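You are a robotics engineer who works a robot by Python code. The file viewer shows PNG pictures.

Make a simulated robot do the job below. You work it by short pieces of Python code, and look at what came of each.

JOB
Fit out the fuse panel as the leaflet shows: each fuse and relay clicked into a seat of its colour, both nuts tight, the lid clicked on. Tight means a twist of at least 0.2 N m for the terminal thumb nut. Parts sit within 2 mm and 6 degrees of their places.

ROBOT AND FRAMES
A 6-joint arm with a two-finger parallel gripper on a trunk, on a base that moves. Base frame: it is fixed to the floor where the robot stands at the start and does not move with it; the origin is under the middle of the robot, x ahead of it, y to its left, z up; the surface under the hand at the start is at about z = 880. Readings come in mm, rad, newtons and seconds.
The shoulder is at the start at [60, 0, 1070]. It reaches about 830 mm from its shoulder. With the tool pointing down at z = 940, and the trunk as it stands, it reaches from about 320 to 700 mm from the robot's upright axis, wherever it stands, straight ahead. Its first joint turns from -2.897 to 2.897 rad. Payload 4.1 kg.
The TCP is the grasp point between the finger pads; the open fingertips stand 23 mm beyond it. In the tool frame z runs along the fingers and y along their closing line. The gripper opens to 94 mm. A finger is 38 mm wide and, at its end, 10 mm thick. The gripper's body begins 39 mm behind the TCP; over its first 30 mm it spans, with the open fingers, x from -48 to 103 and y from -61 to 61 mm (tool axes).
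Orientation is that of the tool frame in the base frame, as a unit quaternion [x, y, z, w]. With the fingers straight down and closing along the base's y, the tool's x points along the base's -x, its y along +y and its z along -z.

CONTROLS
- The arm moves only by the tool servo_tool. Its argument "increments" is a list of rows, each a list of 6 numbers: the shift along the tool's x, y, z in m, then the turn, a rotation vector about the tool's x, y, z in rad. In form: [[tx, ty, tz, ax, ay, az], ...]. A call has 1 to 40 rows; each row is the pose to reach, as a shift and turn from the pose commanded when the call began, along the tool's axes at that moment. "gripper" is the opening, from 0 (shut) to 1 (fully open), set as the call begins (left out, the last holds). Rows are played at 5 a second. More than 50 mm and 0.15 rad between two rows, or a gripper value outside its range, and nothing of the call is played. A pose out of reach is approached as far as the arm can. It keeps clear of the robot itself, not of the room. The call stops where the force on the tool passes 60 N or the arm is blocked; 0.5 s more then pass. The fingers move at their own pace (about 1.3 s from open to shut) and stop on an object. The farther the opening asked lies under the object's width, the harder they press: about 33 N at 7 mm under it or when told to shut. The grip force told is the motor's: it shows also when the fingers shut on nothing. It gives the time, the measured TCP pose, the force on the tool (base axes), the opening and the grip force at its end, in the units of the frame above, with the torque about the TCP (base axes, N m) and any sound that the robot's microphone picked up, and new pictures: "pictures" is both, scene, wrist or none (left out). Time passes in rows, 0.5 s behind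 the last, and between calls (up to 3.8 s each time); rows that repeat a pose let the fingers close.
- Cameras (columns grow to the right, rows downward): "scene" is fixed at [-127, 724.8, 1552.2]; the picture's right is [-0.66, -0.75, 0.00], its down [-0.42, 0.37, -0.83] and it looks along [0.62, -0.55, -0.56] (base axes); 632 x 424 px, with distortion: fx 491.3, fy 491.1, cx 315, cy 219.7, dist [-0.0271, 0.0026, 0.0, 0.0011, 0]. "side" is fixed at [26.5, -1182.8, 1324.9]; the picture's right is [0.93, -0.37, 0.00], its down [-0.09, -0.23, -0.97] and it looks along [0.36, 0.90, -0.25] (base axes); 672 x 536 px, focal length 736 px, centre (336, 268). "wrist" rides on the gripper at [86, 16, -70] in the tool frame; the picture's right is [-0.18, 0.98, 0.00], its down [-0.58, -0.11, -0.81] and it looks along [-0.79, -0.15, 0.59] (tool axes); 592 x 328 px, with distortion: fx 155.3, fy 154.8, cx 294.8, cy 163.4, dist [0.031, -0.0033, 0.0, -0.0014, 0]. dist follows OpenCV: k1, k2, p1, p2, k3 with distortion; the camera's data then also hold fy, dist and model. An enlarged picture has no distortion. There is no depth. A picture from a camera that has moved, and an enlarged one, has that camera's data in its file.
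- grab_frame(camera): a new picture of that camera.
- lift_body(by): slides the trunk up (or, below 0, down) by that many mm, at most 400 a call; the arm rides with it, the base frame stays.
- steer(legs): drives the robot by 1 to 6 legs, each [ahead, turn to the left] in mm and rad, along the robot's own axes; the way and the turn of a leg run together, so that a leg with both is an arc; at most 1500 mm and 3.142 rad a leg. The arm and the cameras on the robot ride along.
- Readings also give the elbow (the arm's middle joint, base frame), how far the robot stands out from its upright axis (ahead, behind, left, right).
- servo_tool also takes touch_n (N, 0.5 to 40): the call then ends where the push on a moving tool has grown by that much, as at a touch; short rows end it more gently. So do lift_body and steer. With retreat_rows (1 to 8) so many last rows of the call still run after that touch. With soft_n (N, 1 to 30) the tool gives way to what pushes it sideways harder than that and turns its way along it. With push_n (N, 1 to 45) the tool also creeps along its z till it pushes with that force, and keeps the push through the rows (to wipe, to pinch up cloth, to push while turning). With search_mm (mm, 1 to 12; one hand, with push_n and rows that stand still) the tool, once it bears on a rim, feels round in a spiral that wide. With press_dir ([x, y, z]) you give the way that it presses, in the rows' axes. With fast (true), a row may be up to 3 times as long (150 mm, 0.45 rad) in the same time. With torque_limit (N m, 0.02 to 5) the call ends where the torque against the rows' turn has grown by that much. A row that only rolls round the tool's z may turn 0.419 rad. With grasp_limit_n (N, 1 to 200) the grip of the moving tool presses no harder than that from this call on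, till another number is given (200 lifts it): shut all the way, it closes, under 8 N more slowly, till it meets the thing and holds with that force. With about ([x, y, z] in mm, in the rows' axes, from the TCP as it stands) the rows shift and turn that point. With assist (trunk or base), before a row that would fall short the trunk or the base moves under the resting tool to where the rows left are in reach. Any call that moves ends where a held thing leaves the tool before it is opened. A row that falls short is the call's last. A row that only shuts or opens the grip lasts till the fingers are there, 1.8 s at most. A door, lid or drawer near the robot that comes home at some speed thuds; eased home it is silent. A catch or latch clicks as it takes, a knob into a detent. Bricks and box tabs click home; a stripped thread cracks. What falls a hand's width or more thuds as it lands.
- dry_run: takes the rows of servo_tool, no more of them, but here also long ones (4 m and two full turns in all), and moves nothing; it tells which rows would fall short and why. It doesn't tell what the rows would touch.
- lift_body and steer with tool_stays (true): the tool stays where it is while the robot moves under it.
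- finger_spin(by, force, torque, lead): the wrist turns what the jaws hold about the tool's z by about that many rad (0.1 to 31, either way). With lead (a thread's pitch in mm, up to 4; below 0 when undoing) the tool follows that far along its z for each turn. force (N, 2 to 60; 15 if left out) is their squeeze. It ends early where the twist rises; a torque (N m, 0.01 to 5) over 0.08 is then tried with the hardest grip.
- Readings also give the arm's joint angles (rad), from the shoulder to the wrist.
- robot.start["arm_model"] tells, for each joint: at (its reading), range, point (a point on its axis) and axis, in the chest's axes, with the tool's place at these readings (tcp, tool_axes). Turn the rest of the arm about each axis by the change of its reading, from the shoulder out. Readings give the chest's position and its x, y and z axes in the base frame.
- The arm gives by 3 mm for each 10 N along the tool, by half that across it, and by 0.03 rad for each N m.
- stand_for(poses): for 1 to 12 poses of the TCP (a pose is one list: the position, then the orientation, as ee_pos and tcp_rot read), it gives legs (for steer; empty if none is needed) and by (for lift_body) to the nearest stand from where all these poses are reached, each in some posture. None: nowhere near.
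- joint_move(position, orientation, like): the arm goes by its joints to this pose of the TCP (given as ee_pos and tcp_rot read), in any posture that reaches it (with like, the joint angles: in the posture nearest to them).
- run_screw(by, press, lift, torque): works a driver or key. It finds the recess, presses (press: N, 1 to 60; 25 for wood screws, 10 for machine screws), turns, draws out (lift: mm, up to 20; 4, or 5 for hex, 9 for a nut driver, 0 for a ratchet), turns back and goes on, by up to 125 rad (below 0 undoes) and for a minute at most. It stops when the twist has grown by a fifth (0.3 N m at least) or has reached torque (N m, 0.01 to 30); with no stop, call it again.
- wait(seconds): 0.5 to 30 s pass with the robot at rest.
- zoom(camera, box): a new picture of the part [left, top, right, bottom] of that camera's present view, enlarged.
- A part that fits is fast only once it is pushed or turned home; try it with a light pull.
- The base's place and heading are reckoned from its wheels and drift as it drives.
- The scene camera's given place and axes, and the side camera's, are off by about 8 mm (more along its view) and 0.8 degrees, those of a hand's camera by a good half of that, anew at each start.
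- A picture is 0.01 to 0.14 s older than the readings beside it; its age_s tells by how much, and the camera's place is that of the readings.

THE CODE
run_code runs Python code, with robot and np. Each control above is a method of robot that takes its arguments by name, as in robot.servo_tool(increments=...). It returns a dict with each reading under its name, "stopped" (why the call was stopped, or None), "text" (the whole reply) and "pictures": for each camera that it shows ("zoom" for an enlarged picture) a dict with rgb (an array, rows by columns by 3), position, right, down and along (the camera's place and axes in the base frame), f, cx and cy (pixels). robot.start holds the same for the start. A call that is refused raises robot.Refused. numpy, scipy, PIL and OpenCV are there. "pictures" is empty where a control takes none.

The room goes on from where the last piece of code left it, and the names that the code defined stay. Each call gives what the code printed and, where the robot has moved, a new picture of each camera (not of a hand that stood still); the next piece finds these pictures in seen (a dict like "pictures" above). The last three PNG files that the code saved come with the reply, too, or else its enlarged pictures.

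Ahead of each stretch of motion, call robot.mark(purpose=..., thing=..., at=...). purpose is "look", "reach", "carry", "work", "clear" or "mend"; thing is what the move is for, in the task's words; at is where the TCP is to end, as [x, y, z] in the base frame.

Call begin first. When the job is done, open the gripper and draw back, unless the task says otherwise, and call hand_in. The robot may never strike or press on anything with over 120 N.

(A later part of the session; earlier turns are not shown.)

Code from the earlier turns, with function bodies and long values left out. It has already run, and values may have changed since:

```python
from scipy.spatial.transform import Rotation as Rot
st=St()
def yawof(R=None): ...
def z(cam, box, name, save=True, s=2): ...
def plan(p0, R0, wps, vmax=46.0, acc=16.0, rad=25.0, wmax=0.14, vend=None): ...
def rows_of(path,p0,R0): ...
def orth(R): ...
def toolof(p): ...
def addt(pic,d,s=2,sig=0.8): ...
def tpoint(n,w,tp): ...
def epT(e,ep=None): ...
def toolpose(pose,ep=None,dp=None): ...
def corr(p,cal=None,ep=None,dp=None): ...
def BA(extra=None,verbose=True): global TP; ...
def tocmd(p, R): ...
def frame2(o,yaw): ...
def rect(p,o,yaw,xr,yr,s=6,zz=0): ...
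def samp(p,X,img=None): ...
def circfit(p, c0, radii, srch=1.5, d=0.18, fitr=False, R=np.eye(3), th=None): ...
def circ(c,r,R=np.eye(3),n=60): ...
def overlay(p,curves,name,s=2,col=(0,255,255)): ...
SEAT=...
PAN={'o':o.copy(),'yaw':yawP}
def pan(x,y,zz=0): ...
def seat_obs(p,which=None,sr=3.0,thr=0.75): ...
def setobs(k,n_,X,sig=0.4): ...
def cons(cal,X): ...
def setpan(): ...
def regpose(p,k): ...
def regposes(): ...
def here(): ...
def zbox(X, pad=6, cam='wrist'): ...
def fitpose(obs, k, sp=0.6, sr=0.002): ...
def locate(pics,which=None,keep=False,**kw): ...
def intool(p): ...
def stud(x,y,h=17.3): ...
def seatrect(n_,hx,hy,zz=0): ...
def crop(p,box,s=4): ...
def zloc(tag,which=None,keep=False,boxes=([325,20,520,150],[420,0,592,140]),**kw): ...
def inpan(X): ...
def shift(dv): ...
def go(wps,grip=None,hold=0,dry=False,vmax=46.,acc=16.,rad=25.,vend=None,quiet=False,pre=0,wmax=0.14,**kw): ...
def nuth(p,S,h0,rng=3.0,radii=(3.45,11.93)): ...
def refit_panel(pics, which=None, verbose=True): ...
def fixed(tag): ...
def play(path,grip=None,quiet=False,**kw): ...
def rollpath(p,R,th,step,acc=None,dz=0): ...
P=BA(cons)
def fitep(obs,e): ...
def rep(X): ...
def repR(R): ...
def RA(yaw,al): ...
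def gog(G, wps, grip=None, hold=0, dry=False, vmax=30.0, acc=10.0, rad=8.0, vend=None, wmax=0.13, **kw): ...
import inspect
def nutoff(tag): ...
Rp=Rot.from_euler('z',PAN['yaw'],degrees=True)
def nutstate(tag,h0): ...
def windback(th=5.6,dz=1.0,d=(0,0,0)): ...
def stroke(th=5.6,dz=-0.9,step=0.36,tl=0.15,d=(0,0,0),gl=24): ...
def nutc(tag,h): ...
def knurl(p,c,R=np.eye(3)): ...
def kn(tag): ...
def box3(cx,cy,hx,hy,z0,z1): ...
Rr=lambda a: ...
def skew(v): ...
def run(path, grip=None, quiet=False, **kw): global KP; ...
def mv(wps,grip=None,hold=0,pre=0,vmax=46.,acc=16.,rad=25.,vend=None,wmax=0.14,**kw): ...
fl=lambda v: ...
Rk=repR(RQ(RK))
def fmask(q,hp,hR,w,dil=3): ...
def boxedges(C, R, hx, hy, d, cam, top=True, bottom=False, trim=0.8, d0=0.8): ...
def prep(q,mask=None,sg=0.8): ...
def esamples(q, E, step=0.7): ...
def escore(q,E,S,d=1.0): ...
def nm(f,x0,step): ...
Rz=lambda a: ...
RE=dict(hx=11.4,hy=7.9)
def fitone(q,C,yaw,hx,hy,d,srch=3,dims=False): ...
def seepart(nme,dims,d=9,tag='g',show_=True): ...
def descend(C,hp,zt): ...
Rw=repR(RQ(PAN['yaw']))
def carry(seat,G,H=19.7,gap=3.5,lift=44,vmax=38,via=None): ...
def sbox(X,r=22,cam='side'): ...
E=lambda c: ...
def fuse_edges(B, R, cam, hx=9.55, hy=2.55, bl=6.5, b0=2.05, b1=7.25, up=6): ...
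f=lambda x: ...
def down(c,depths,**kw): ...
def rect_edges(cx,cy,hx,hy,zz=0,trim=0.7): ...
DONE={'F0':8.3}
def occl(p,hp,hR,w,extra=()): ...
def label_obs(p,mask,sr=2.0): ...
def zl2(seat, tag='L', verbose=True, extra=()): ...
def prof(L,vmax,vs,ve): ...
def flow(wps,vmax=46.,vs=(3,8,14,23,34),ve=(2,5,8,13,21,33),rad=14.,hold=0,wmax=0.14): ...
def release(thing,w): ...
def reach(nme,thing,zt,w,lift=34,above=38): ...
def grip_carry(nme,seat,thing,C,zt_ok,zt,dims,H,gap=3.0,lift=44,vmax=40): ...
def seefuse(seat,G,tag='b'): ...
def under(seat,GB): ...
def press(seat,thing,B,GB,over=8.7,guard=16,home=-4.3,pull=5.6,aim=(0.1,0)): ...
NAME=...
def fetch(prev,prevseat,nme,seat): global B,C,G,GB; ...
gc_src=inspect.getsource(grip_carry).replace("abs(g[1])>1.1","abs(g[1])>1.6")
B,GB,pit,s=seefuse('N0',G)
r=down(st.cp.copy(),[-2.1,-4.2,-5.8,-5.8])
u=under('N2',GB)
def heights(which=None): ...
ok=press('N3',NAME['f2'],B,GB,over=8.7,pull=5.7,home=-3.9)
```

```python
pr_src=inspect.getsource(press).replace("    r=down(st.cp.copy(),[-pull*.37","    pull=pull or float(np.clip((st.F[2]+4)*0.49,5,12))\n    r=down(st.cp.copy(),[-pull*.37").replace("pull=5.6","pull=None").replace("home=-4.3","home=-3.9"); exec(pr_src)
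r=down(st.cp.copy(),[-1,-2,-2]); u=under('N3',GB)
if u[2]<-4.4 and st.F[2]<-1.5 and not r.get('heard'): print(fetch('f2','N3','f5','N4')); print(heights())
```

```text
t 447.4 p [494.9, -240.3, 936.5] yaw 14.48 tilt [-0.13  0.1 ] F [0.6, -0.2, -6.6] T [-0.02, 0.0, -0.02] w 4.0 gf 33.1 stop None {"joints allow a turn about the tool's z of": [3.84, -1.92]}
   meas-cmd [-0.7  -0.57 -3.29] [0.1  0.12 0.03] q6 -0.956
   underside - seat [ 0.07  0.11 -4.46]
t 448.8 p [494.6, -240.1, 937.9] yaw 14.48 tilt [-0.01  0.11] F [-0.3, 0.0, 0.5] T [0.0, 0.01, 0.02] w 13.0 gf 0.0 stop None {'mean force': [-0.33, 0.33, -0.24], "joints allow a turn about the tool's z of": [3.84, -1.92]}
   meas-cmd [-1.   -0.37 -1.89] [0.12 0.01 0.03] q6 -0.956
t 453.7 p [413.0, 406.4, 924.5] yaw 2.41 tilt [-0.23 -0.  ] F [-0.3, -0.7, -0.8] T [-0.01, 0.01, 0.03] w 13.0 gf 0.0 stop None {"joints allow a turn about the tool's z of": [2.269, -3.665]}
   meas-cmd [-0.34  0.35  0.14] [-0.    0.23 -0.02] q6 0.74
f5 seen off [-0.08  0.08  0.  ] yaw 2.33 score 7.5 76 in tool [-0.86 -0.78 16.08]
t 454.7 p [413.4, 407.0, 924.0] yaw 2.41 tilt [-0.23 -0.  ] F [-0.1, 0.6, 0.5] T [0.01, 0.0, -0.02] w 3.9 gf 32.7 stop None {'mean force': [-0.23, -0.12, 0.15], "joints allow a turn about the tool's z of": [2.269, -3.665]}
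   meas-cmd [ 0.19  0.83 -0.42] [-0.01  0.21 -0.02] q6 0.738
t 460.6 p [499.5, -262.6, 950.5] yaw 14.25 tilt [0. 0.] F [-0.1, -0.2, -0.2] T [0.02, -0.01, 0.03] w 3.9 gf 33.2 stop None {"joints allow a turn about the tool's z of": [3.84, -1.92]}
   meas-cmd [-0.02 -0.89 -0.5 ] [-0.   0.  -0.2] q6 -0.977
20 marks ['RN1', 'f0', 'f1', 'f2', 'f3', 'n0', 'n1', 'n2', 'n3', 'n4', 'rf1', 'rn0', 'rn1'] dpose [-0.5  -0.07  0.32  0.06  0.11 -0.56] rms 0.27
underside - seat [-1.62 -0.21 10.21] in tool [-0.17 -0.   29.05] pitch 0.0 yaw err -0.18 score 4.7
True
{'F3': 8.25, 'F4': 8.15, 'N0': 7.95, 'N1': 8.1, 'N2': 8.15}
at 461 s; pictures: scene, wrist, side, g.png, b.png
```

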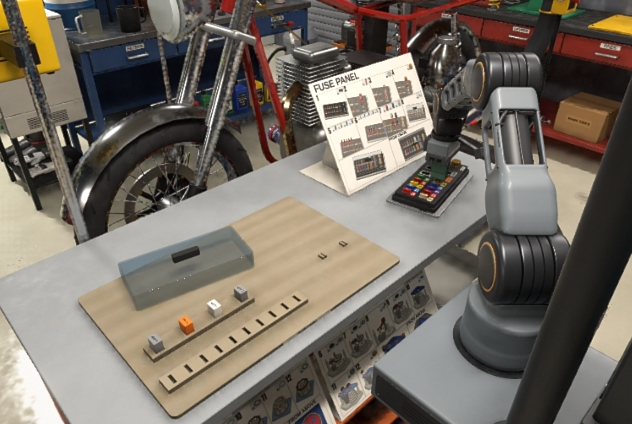

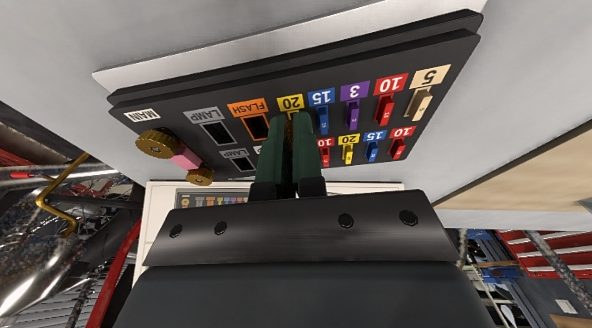

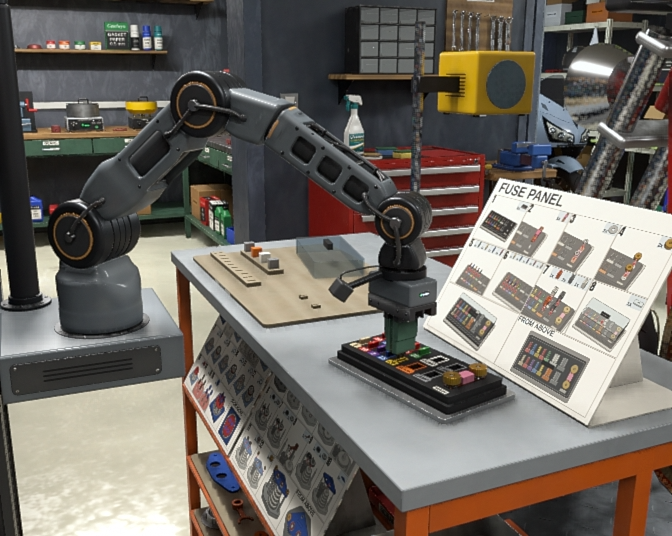

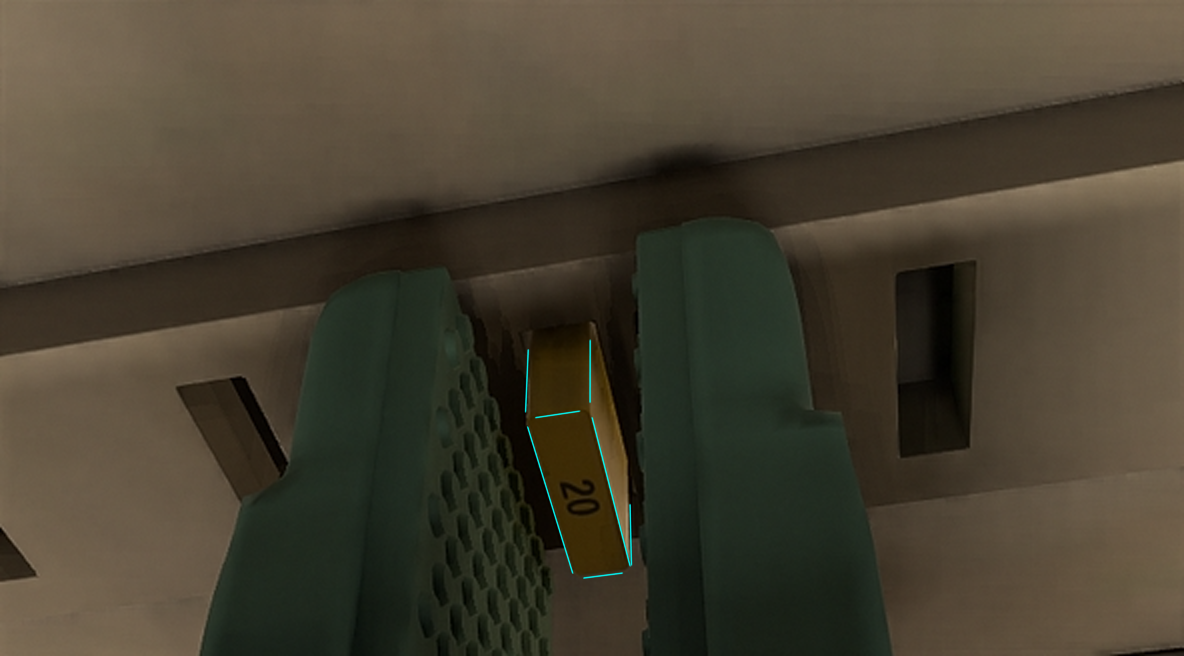

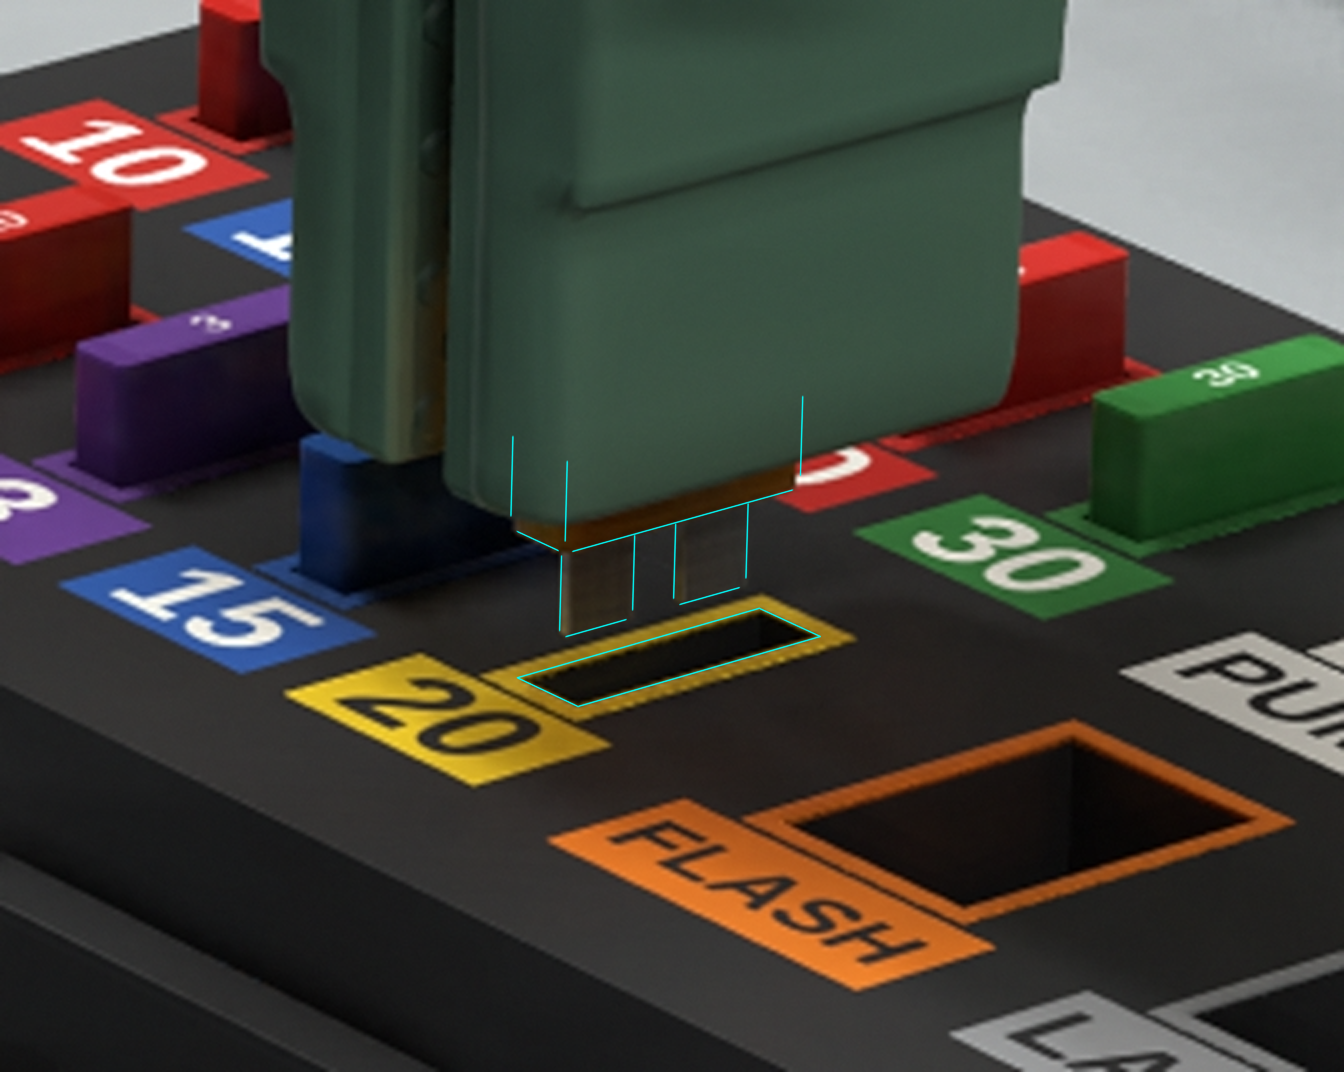

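```python
exec(pr_src.replace("(st.F[2]+4)*0.49,5,12","(st.F[2]+3.3)*0.48,5.2,12"))
ok=press('N4',NAME['f5'],B,GB); print(ok)
z('wrist',[290,70,400,140],'a')
```

```text
t 463.2 p [501.0, -262.5, 935.9] yaw 14.25 tilt [ 0.13 -0.1 ] F [-1.2, 0.8, 8.2] T [0.05, 0.0, -0.01] w 3.9 gf 33.1 stop None {"joints allow a turn about the tool's z of": [3.84, -1.92], 'heard': 'snap'}
   meas-cmd [-0.09 -1.14  4.  ] [-0.11 -0.13 -0.19] q6 -0.976
   underside - seat [-0.05  0.08 -4.76]
t 464.1 p [501.1, -262.7, 936.0] yaw 14.36 tilt [-0.01  0.11] F [-1.5, 1.6, -2.1] T [0.06, 0.03, 0.01] w 3.9 gf 33.1 stop None {"joints allow a turn about the tool's z of": [3.84, -1.92]}
   meas-cmd [ 0.01 -1.34 -1.42] [ 0.11  0.01 -0.08] q6 -0.976
   underside - seat [-0.04  0.04 -4.75]
True
at 464 s; pictures: scene, wrist, side, a.png
```

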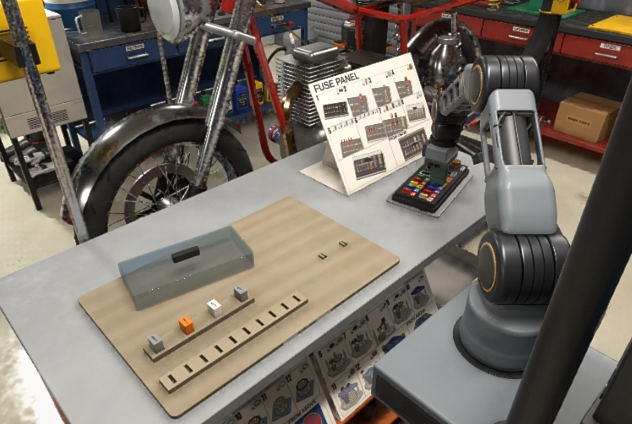

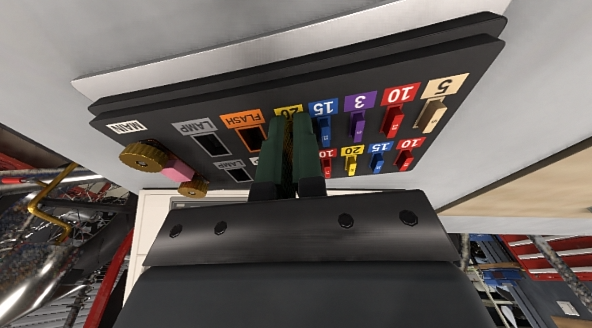

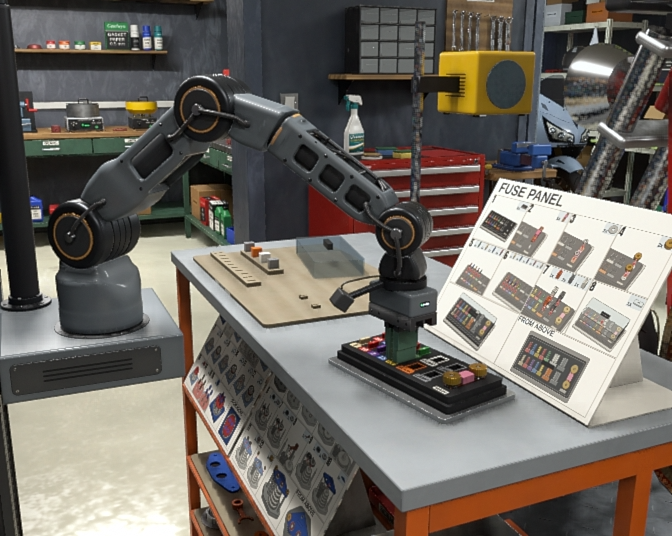

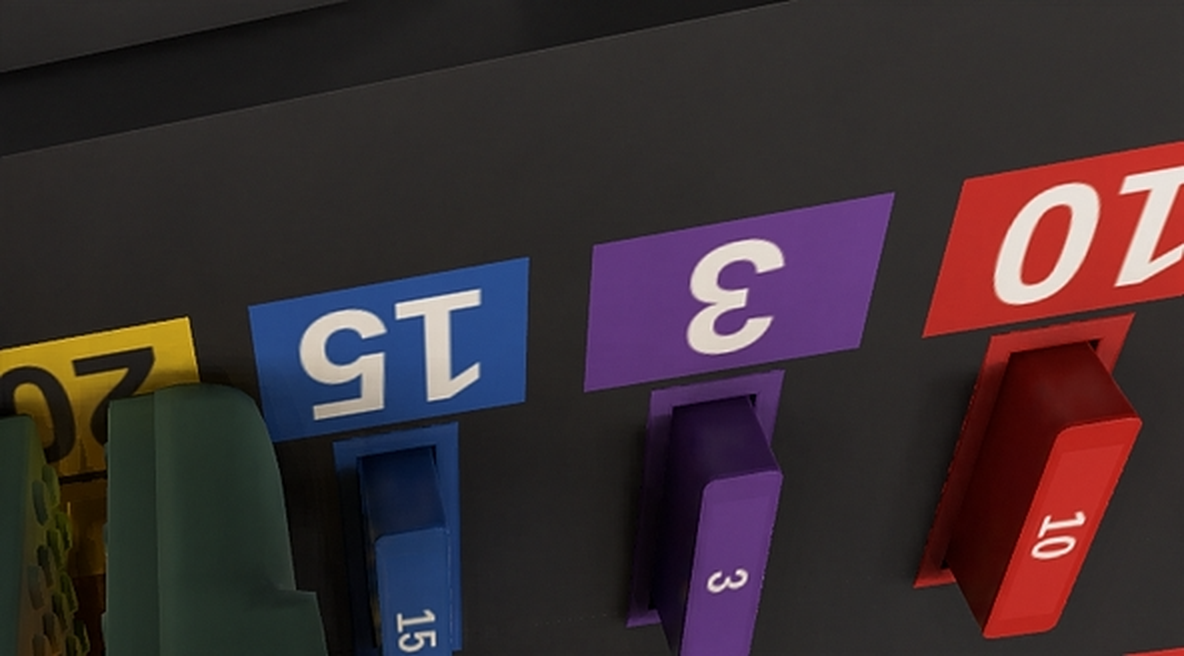

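```python
hp,hR=here()
p=corr(z('wrist',[300,85,400,160],'hh',save=False)); q=prep(p,fmask(p,hp,hR,st.w))
for k in ('N3','N2','N1'):
    E=np.array([e for e in boxedges(pan(*SEAT[k],8.2),Rp,9.45,2.5,2,q['position']) if abs(e[0][2]-e[1][2])<1e-6]); S=esamples(q,E,0.4)
    hs=np.arange(-2,2.01,0.05); print(k,8.2+hs[np.argmax([escore(q,E+[0,0,h],S).mean() for h in hs])])
DONE['N4']=8.3
NAME.update(r0='grey LAMP relay',r1='orange FLASH relay',r2='white PUMP relay',r3='grey LAMP relay')
robot.mark(purpose='clear',thing=NAME['f5'],at=fl(st.cp+[0,0,14]))
c=st.cp.copy(); run([(c+[0,0,h],st.cR) for h in (0,0,4,10,14)],grip=13)
tg=rep(P['r2']+[0,0,11.5]); robot.mark(purpose='reach',thing=NAME['r2'],at=fl(tg))
run(flow([(st.cp+[0,0,26],st.cR),(tg+[0,0,44],Rk),(tg,Rk)],vs=(5,13,23,34),ve=(2,5,9,14,22,33)),grip=26)
C,yw,s,hp=seepart('r2',RE,d=18)
print(heights())
```

```text
N3 8.700000000000001
N2 8.350000000000001
N1 8.15
t 465.7 p [500.6, -262.1, 950.6] yaw 14.36 tilt [-0.01  0.11] F [-0.3, -0.5, -0.6] T [0.0, 0.02, -0.01] w 12.9 gf 0.1 stop None {"joints allow a turn about the tool's z of": [3.84, -1.92]}
   meas-cmd [-0.49 -0.74 -0.82] [ 0.11  0.01 -0.08] q6 -0.976
t 470.7 p [486.7, 425.1, 934.5] yaw 2.64 tilt [ 0.01 -0.23] F [0.0, -1.3, -0.7] T [-0.02, -0.02, 0.02] w 25.7 gf 0.1 stop None {"joints allow a turn about the tool's z of": [2.269, -3.665]}
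   meas-cmd [-1.06  0.78  1.29] [-0.23 -0.    0.21] q6 0.661
r2 seen off [-0.33  0.66  0.  ] yaw 2.33 score 6.4 169 in tool [-1.09 -0.33 13.3 ]
{'F0': 8.25, 'F1': 8.2, 'F2': 8.2, 'F3': 8.25, 'F4': 8.15, 'N0': 8.0, 'N1': 8.1, 'N2': 8.15, 'N3': 8.6, 'N4': 8.1}
at 471 s; pictures: scene, wrist, side, g.png
```

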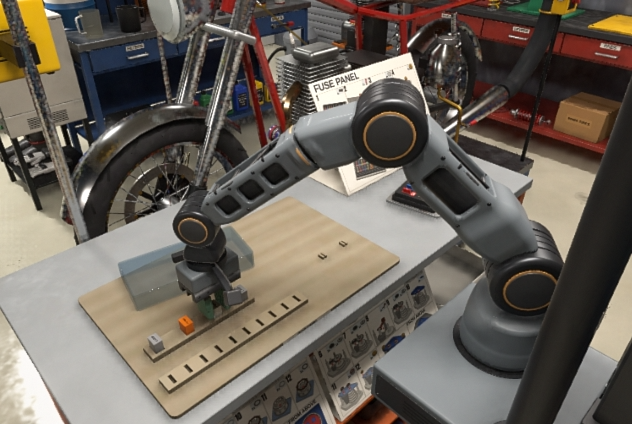

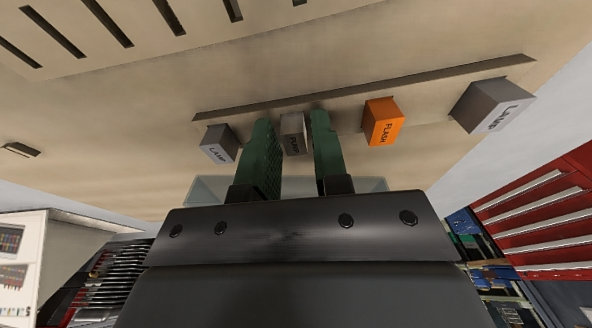

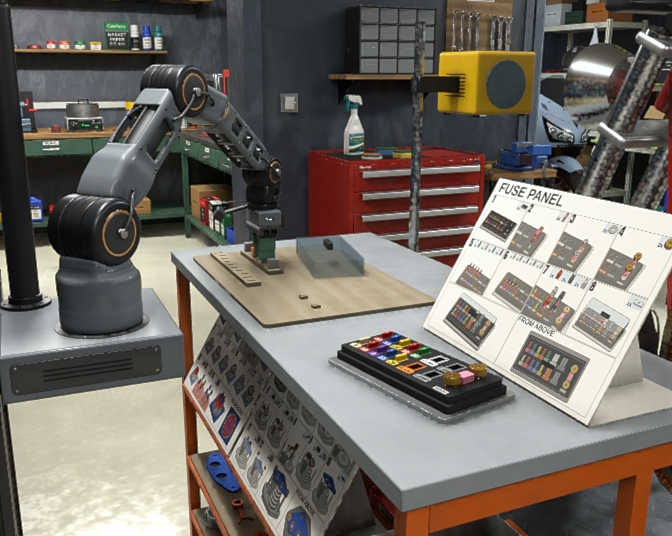

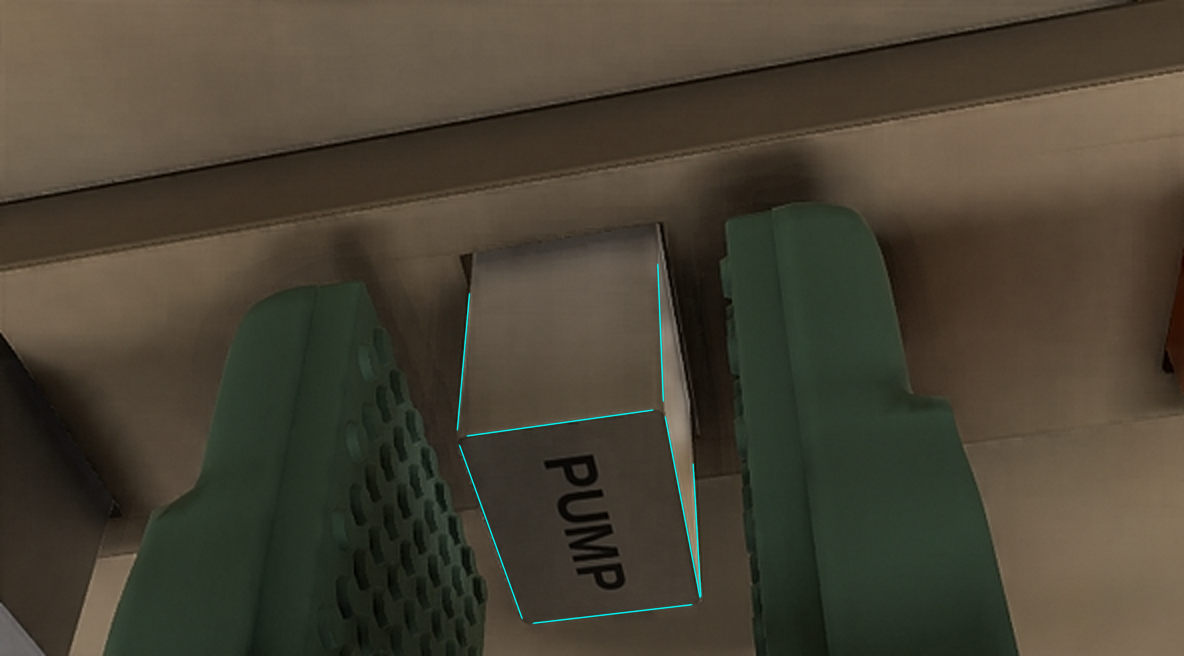

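```python
Gt=np.array([0,st.w/2+3,23.1])
tg=rep(pan(*SEAT['N3'],8.6+3.5))-Rw.apply(Gt)
robot.mark(purpose='mend',thing='blue 15 A fuse',at=fl(tg-[0,0,4]))
run(flow([(st.cp+[0,0,36],st.cR),(tg+[0,0,24],Rw),(tg,Rw)],ve=(3,7,13,21,33)))
zl2('N3'); hp,hR=here(); u=inpan(hp+hR.apply(Gt)); print('tip in panel',u.round(2))
e=pan(*SEAT['N3'],8.15)-(hp+hR.apply(Gt)); c=shift([e[0],e[1],0]); h=-e[2]
down(c,[h*.35,h*.75,h+.3,h+1.6,h+2.9,h+4.2,h+5.3],touch_n=15)
zl2('N3',verbose=False); hp,hR=here(); print('tip in panel',inpan(hp+hR.apply(Gt)).round(2))
z('side',sbox(pan(*SEAT['N3'],8)),'b')
```

```text
t 475.6 p [499.1, -256.5, 946.3] yaw 14.36 tilt [-0.13  0.1 ] F [-0.2, -0.4, -0.8] T [-0.02, -0.01, 0.02] w 25.7 gf 0.1 stop None {"joints allow a turn about the tool's z of": [3.84, -1.92]}
   meas-cmd [ 0.28 -0.96 -1.12] [ 0.1   0.13 -0.08] q6 -0.974
18 marks ['RN1', 'f0', 'f1', 'f4', 'n0', 'n1', 'n2', 'n3', 'n4', 'rf1', 'rn0', 'rn1'] dpose [-0.53 -0.27  0.04 -0.27  0.59 -0.44] rms 0.2
tip in panel [-23.81 -22.58  12.29]
t 477.2 p [500.3, -254.9, 942.3] yaw 14.48 tilt [0.21 0.14] F [2.0, 1.0, 11.2] T [0.17, -0.05, -0.06] w 26.3 gf 0.8 stop None {"joints allow a turn about the tool's z of": [3.84, -1.92]}
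   meas-cmd [0.77 0.1  4.65] [ 0.13 -0.22  0.03] q6 -0.974
tip in panel [-22.17 -21.6    7.76]
at 477 s; pictures: scene, wrist, side, b.png
```

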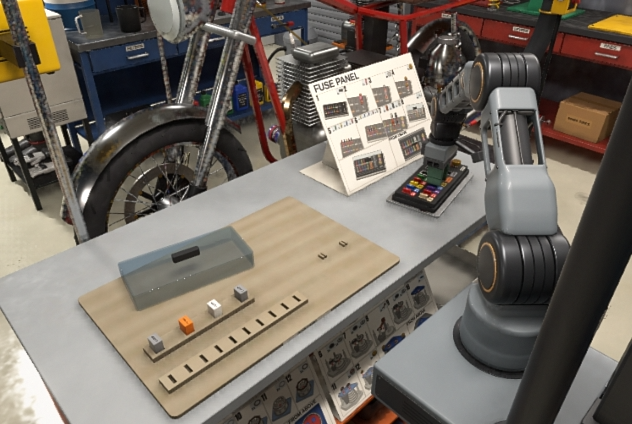

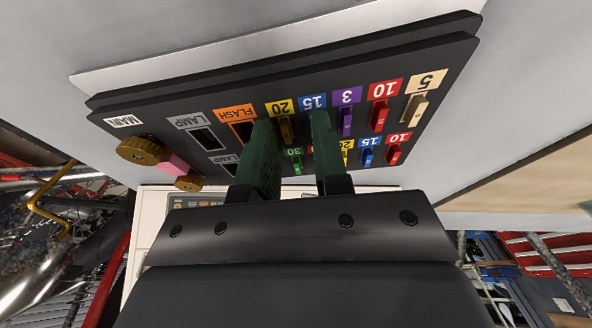

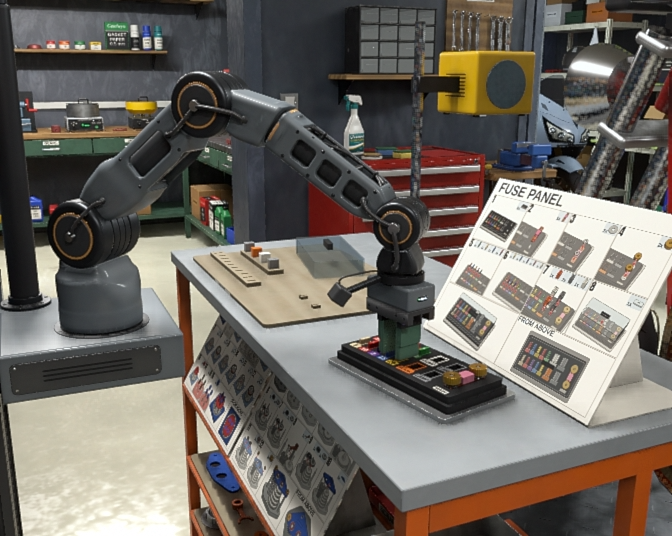

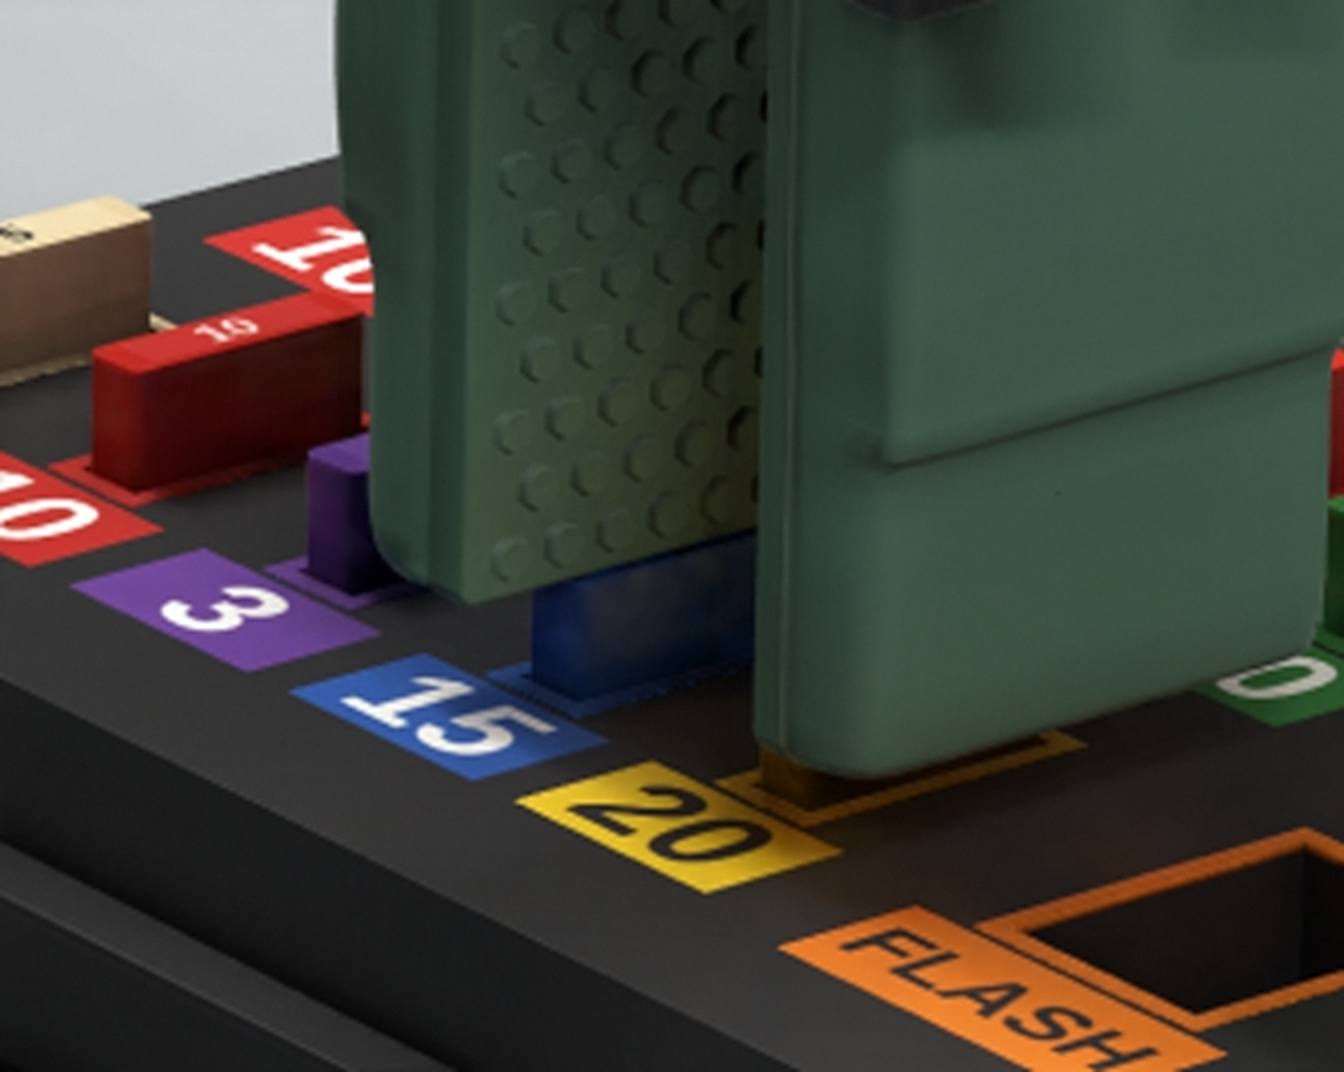

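```python
r=reach('r2',NAME['r2'],11.5,None,lift=38,above=44)
C,yw,s,hp=seepart('r2',RE,d=18)
print(heights())
```

```text
t 482.5 p [489.1, 425.2, 933.2] yaw 2.52 tilt [0.11 0.12] F [-0.2, -0.4, 0.2] T [0.0, 0.03, 0.05] w 26.1 gf 0.1 stop None {"joints allow a turn about the tool's z of": [2.269, -3.665]}
   meas-cmd [ 1.34  0.88 -0.01] [ 0.12 -0.11  0.09] q6 0.66
r2 seen off [0.6  0.07 0.  ] yaw 2.22 score 6.5 169 in tool [ 0.59 -0.2  11.69]
{'F0': 8.25, 'F1': 8.2, 'F2': 8.2, 'F3': 8.25, 'F4': 8.15, 'N0': 8.0, 'N1': 8.1, 'N2': 8.15, 'N3': 8.0, 'N4': 8.1}
at 483 s; pictures: scene, wrist, side, g.png
```

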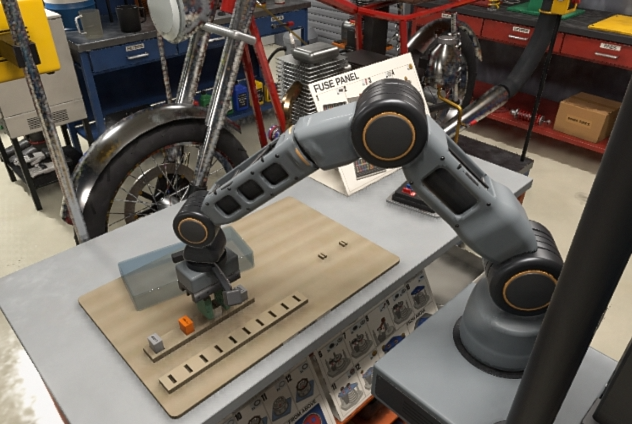

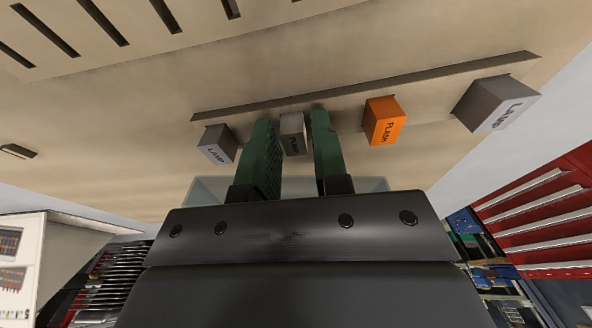

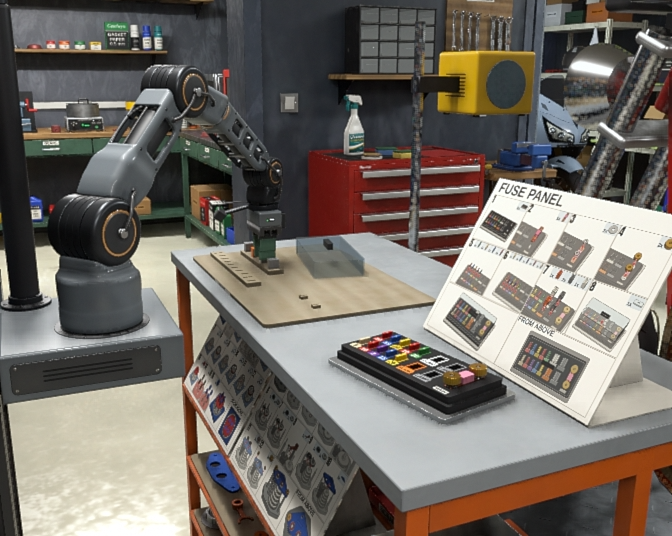

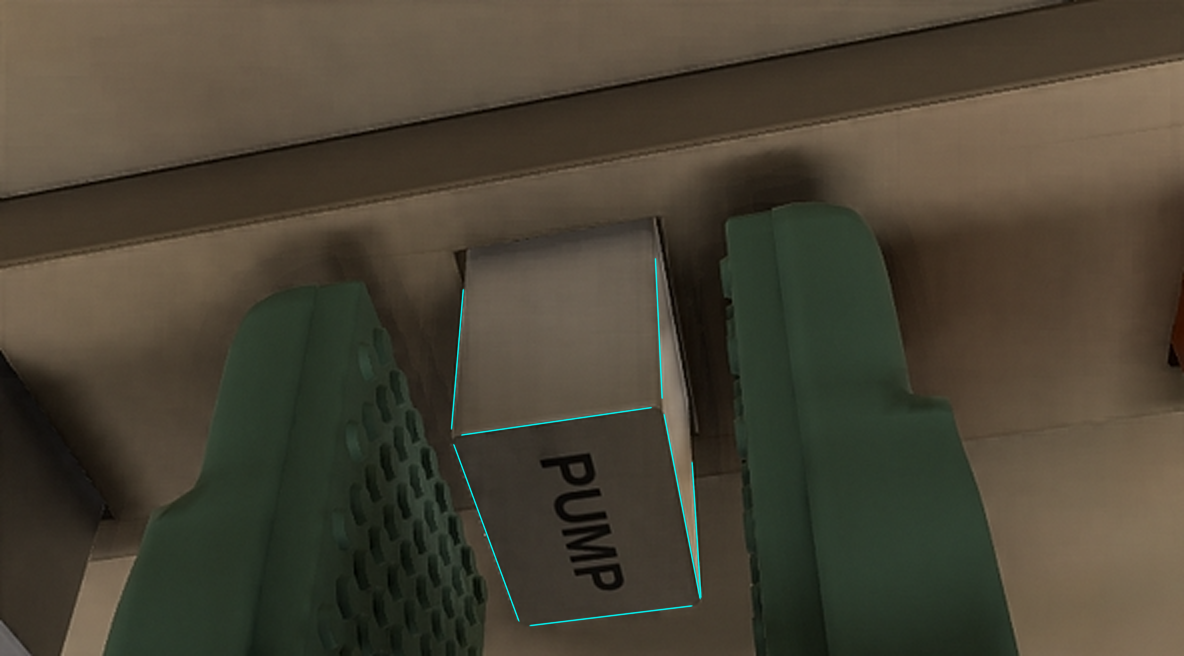

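```python
gc2=gc_src.replace("top=max(st.cp[2]+lift,tg[2]+20)","top=max(st.cp[2]+lift,tg[2]+38)"); exec(gc2)
G=grip_carry('r2','RF0',NAME['r2'],C,(9.5,14.5),12,RE,32.6,lift=52)
hp,hR=here()
def heldbox(G,H=26):
    hp,hR=here(); return [hp+hR.apply(G+[a*12,b*8.4,h]) for a in(-1,1) for b in(-1,1) for h in(0,H)]
zl2('RF0',extra=[np.array(heldbox(G,33))]); hp,hR=here(); print(inpan(hp+hR.apply(G)).round(2))
p=corr(z('side',sbox(pan(*SEAT['RF0'],12),r=26),'sf',save=False)); Rup=hR*Rot.from_euler('y',180,degrees=True)
overlay(p,[list(e) for e in boxedges(hp+hR.apply(G),Rup,11.4,7.9,26,p['position'],bottom=True)]+[seatrect('RF0',11.6,8.25)],'b')
p=corr(z('wrist',[255,80,335,165],'wf',save=False))
overlay(p,[list(e) for e in boxedges(hp+hR.apply(G),Rup,11.4,7.9,26,p['position'],bottom=True)]+[seatrect('RF0',11.6,8.25)],'a')
```

```text
t 483.7 p [489.2, 425.4, 933.1] yaw 2.52 tilt [0.11 0.12] F [0.0, 0.3, -1.0] T [-0.01, -0.04, -0.01] w 14.9 gf 32.8 stop None {'mean force': [-0.03, -0.07, -0.21], "joints allow a turn about the tool's z of": [2.269, -3.665]}
   meas-cmd [ 1.02  0.86 -0.13] [ 0.11 -0.1   0.11] q6 0.66
t 489.7 p [552.6, -281.1, 958.9] yaw 14.36 tilt [0.23 0.03] F [-0.7, 0.2, -0.5] T [0.0, -0.01, -0.02] w 14.9 gf 33.4 stop None {"joints allow a turn about the tool's z of": [3.84, -1.92]}
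   meas-cmd [-0.86 -0.24 -0.61] [ 0.03 -0.23 -0.08] q6 -0.941
21 marks ['RN0', 'RN1', 'f0', 'f1', 'f2', 'f3', 'f4', 'rf0', 'rf1', 'rn1'] dpose [ 0.64 -0.3   0.26  0.02 -0.06 -1.79] rms 0.3
[ 22.43 -75.77  35.77]
at 490 s; pictures: scene, wrist, side, b.png, a.png
```

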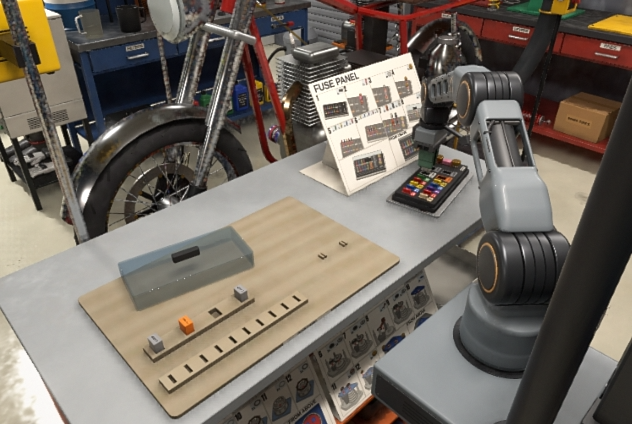

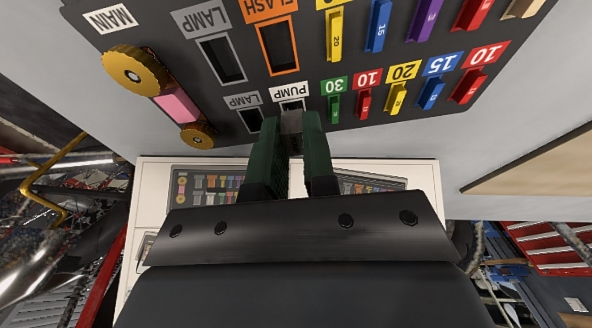

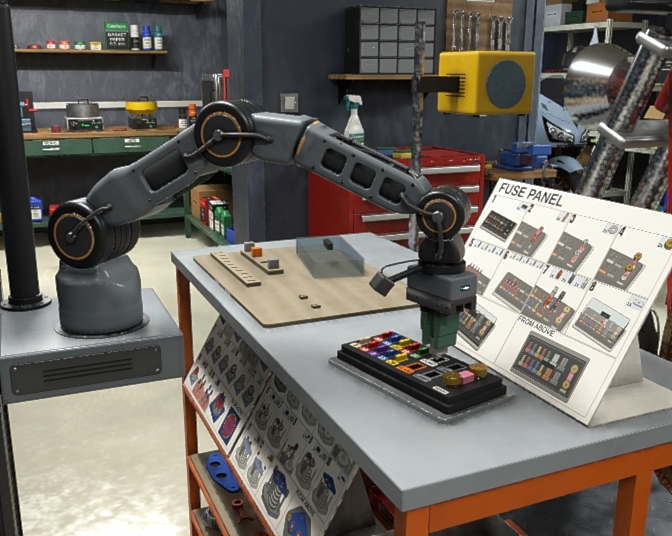

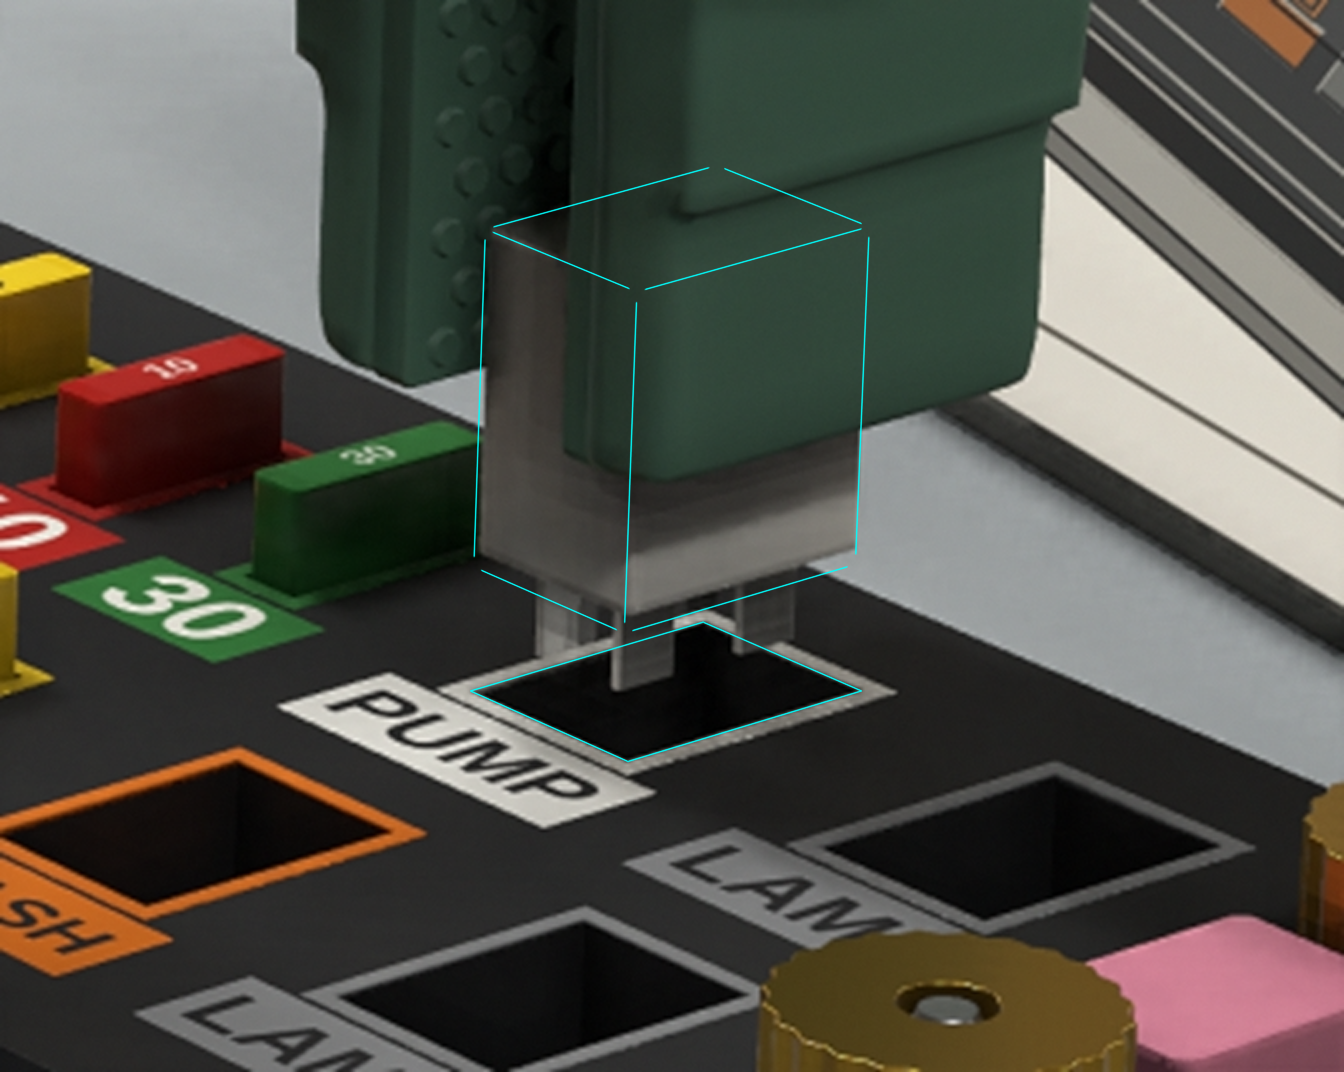

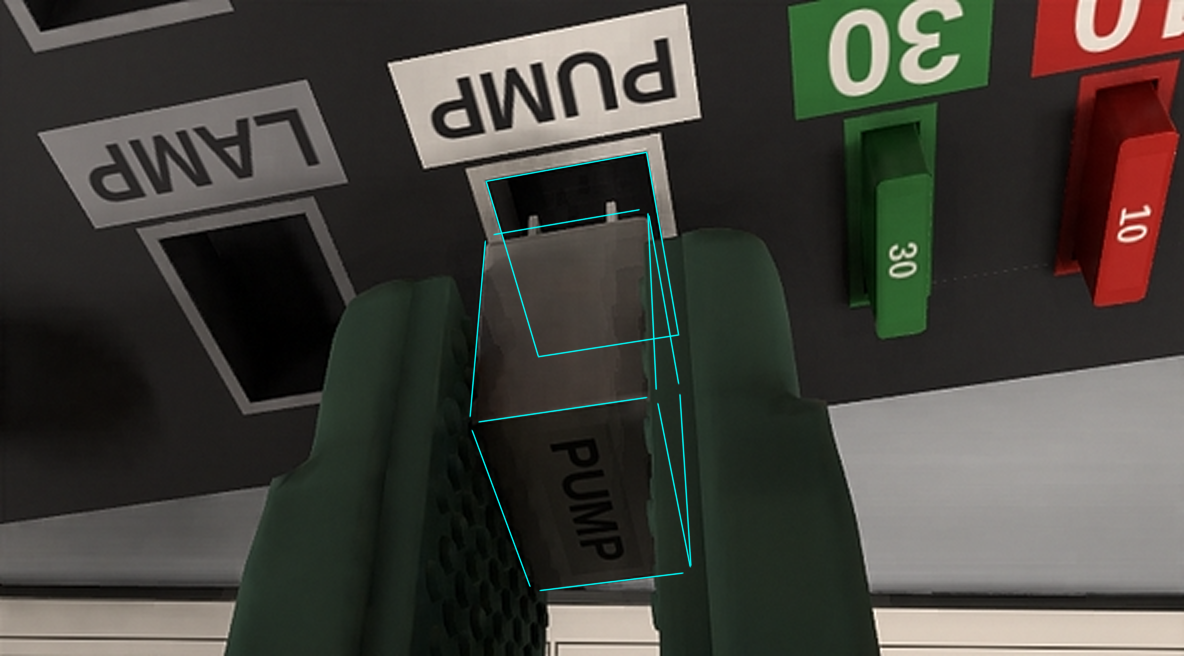

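```python
RH=24.8
def seerelay(seat,G,fitH=False):
    zl2(seat,extra=[np.array(heldbox(G,33))]); hp,hR=here(); Rup=hR*Rot.from_euler('y',180,degrees=True); T0=hp+hR.apply(G)
    ps=[corr(z('side',sbox(pan(*SEAT[seat],12),r=26),'sf',save=False)),corr(z('wrist',[262,90,328,162],'wf',save=False))]
    qs=[prep(p,fmask(p,hp,hR,st.w)) for p in ps]
    def Ef(x,q):
        R=Rup*Rot.from_euler('y',x[2]*3,degrees=True); H=RH+(x[3] if len(x)>3 else 0)
        return boxedges(T0+Rup.apply([x[0],0,x[1]]),R,11.3,7.75,H,q['position'],bottom=True)
    Ss=[esamples(q,Ef([0,0,0],q),0.5) for q in qs]
    sc=lambda x,d=1.0:np.mean([escore(q,Ef(x,q),S,d).mean() for q,S in zip(qs,Ss)])
    g=np.arange(-1.8,1.81,0.3); b=max((sc([a,c,0],1.5),a,c) for a in g for c in g)
    x,s=nm(lambda x:-sc(x),[b[1],b[2],0]+([0] if fitH else []),0.2)
    B=T0+Rup.apply([x[0],0,x[1]])+(Rup*Rot.from_euler('y',x[2]*3,degrees=True)).apply([0,0,-RH-(x[3] if fitH else 0)])
    print(x.round(2),'underside - seat',(inpan(B)-[*SEAT[seat],0]).round(2),'in tool',hR.inv().apply(B-hp).round(2),'pitch %.1f'%(x[2]*3),'yaw err %.2f'%(yawof(hR)-PAN['yaw']),'score %.1f'%s)
    for p,q,t in zip(ps,qs,'ba'): overlay(p,[list(e) for e in Ef(x,q)]+[seatrect(seat,11.6,8.25)],t)
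    return B,hR.inv().apply(B-hp),x[2]*3,s
B,GB,pit,s=seerelay('RF0',G,True)
```

```text
20 marks ['RN0', 'RN1', 'f0', 'f1', 'f2', 'f3', 'f4', 'rf0', 'rf1', 'rn1'] dpose [ 0.64 -0.29  0.27  0.04 -0.16 -1.79] rms 0.32
[-0.11  0.18 -0.08  0.29] underside - seat [-0.48  0.2  10.86] in tool [ 0.59 -0.   36.6 ] pitch -0.2 yaw err -0.25 score 7.2
at 490 s; pictures: b.png, a.png
```

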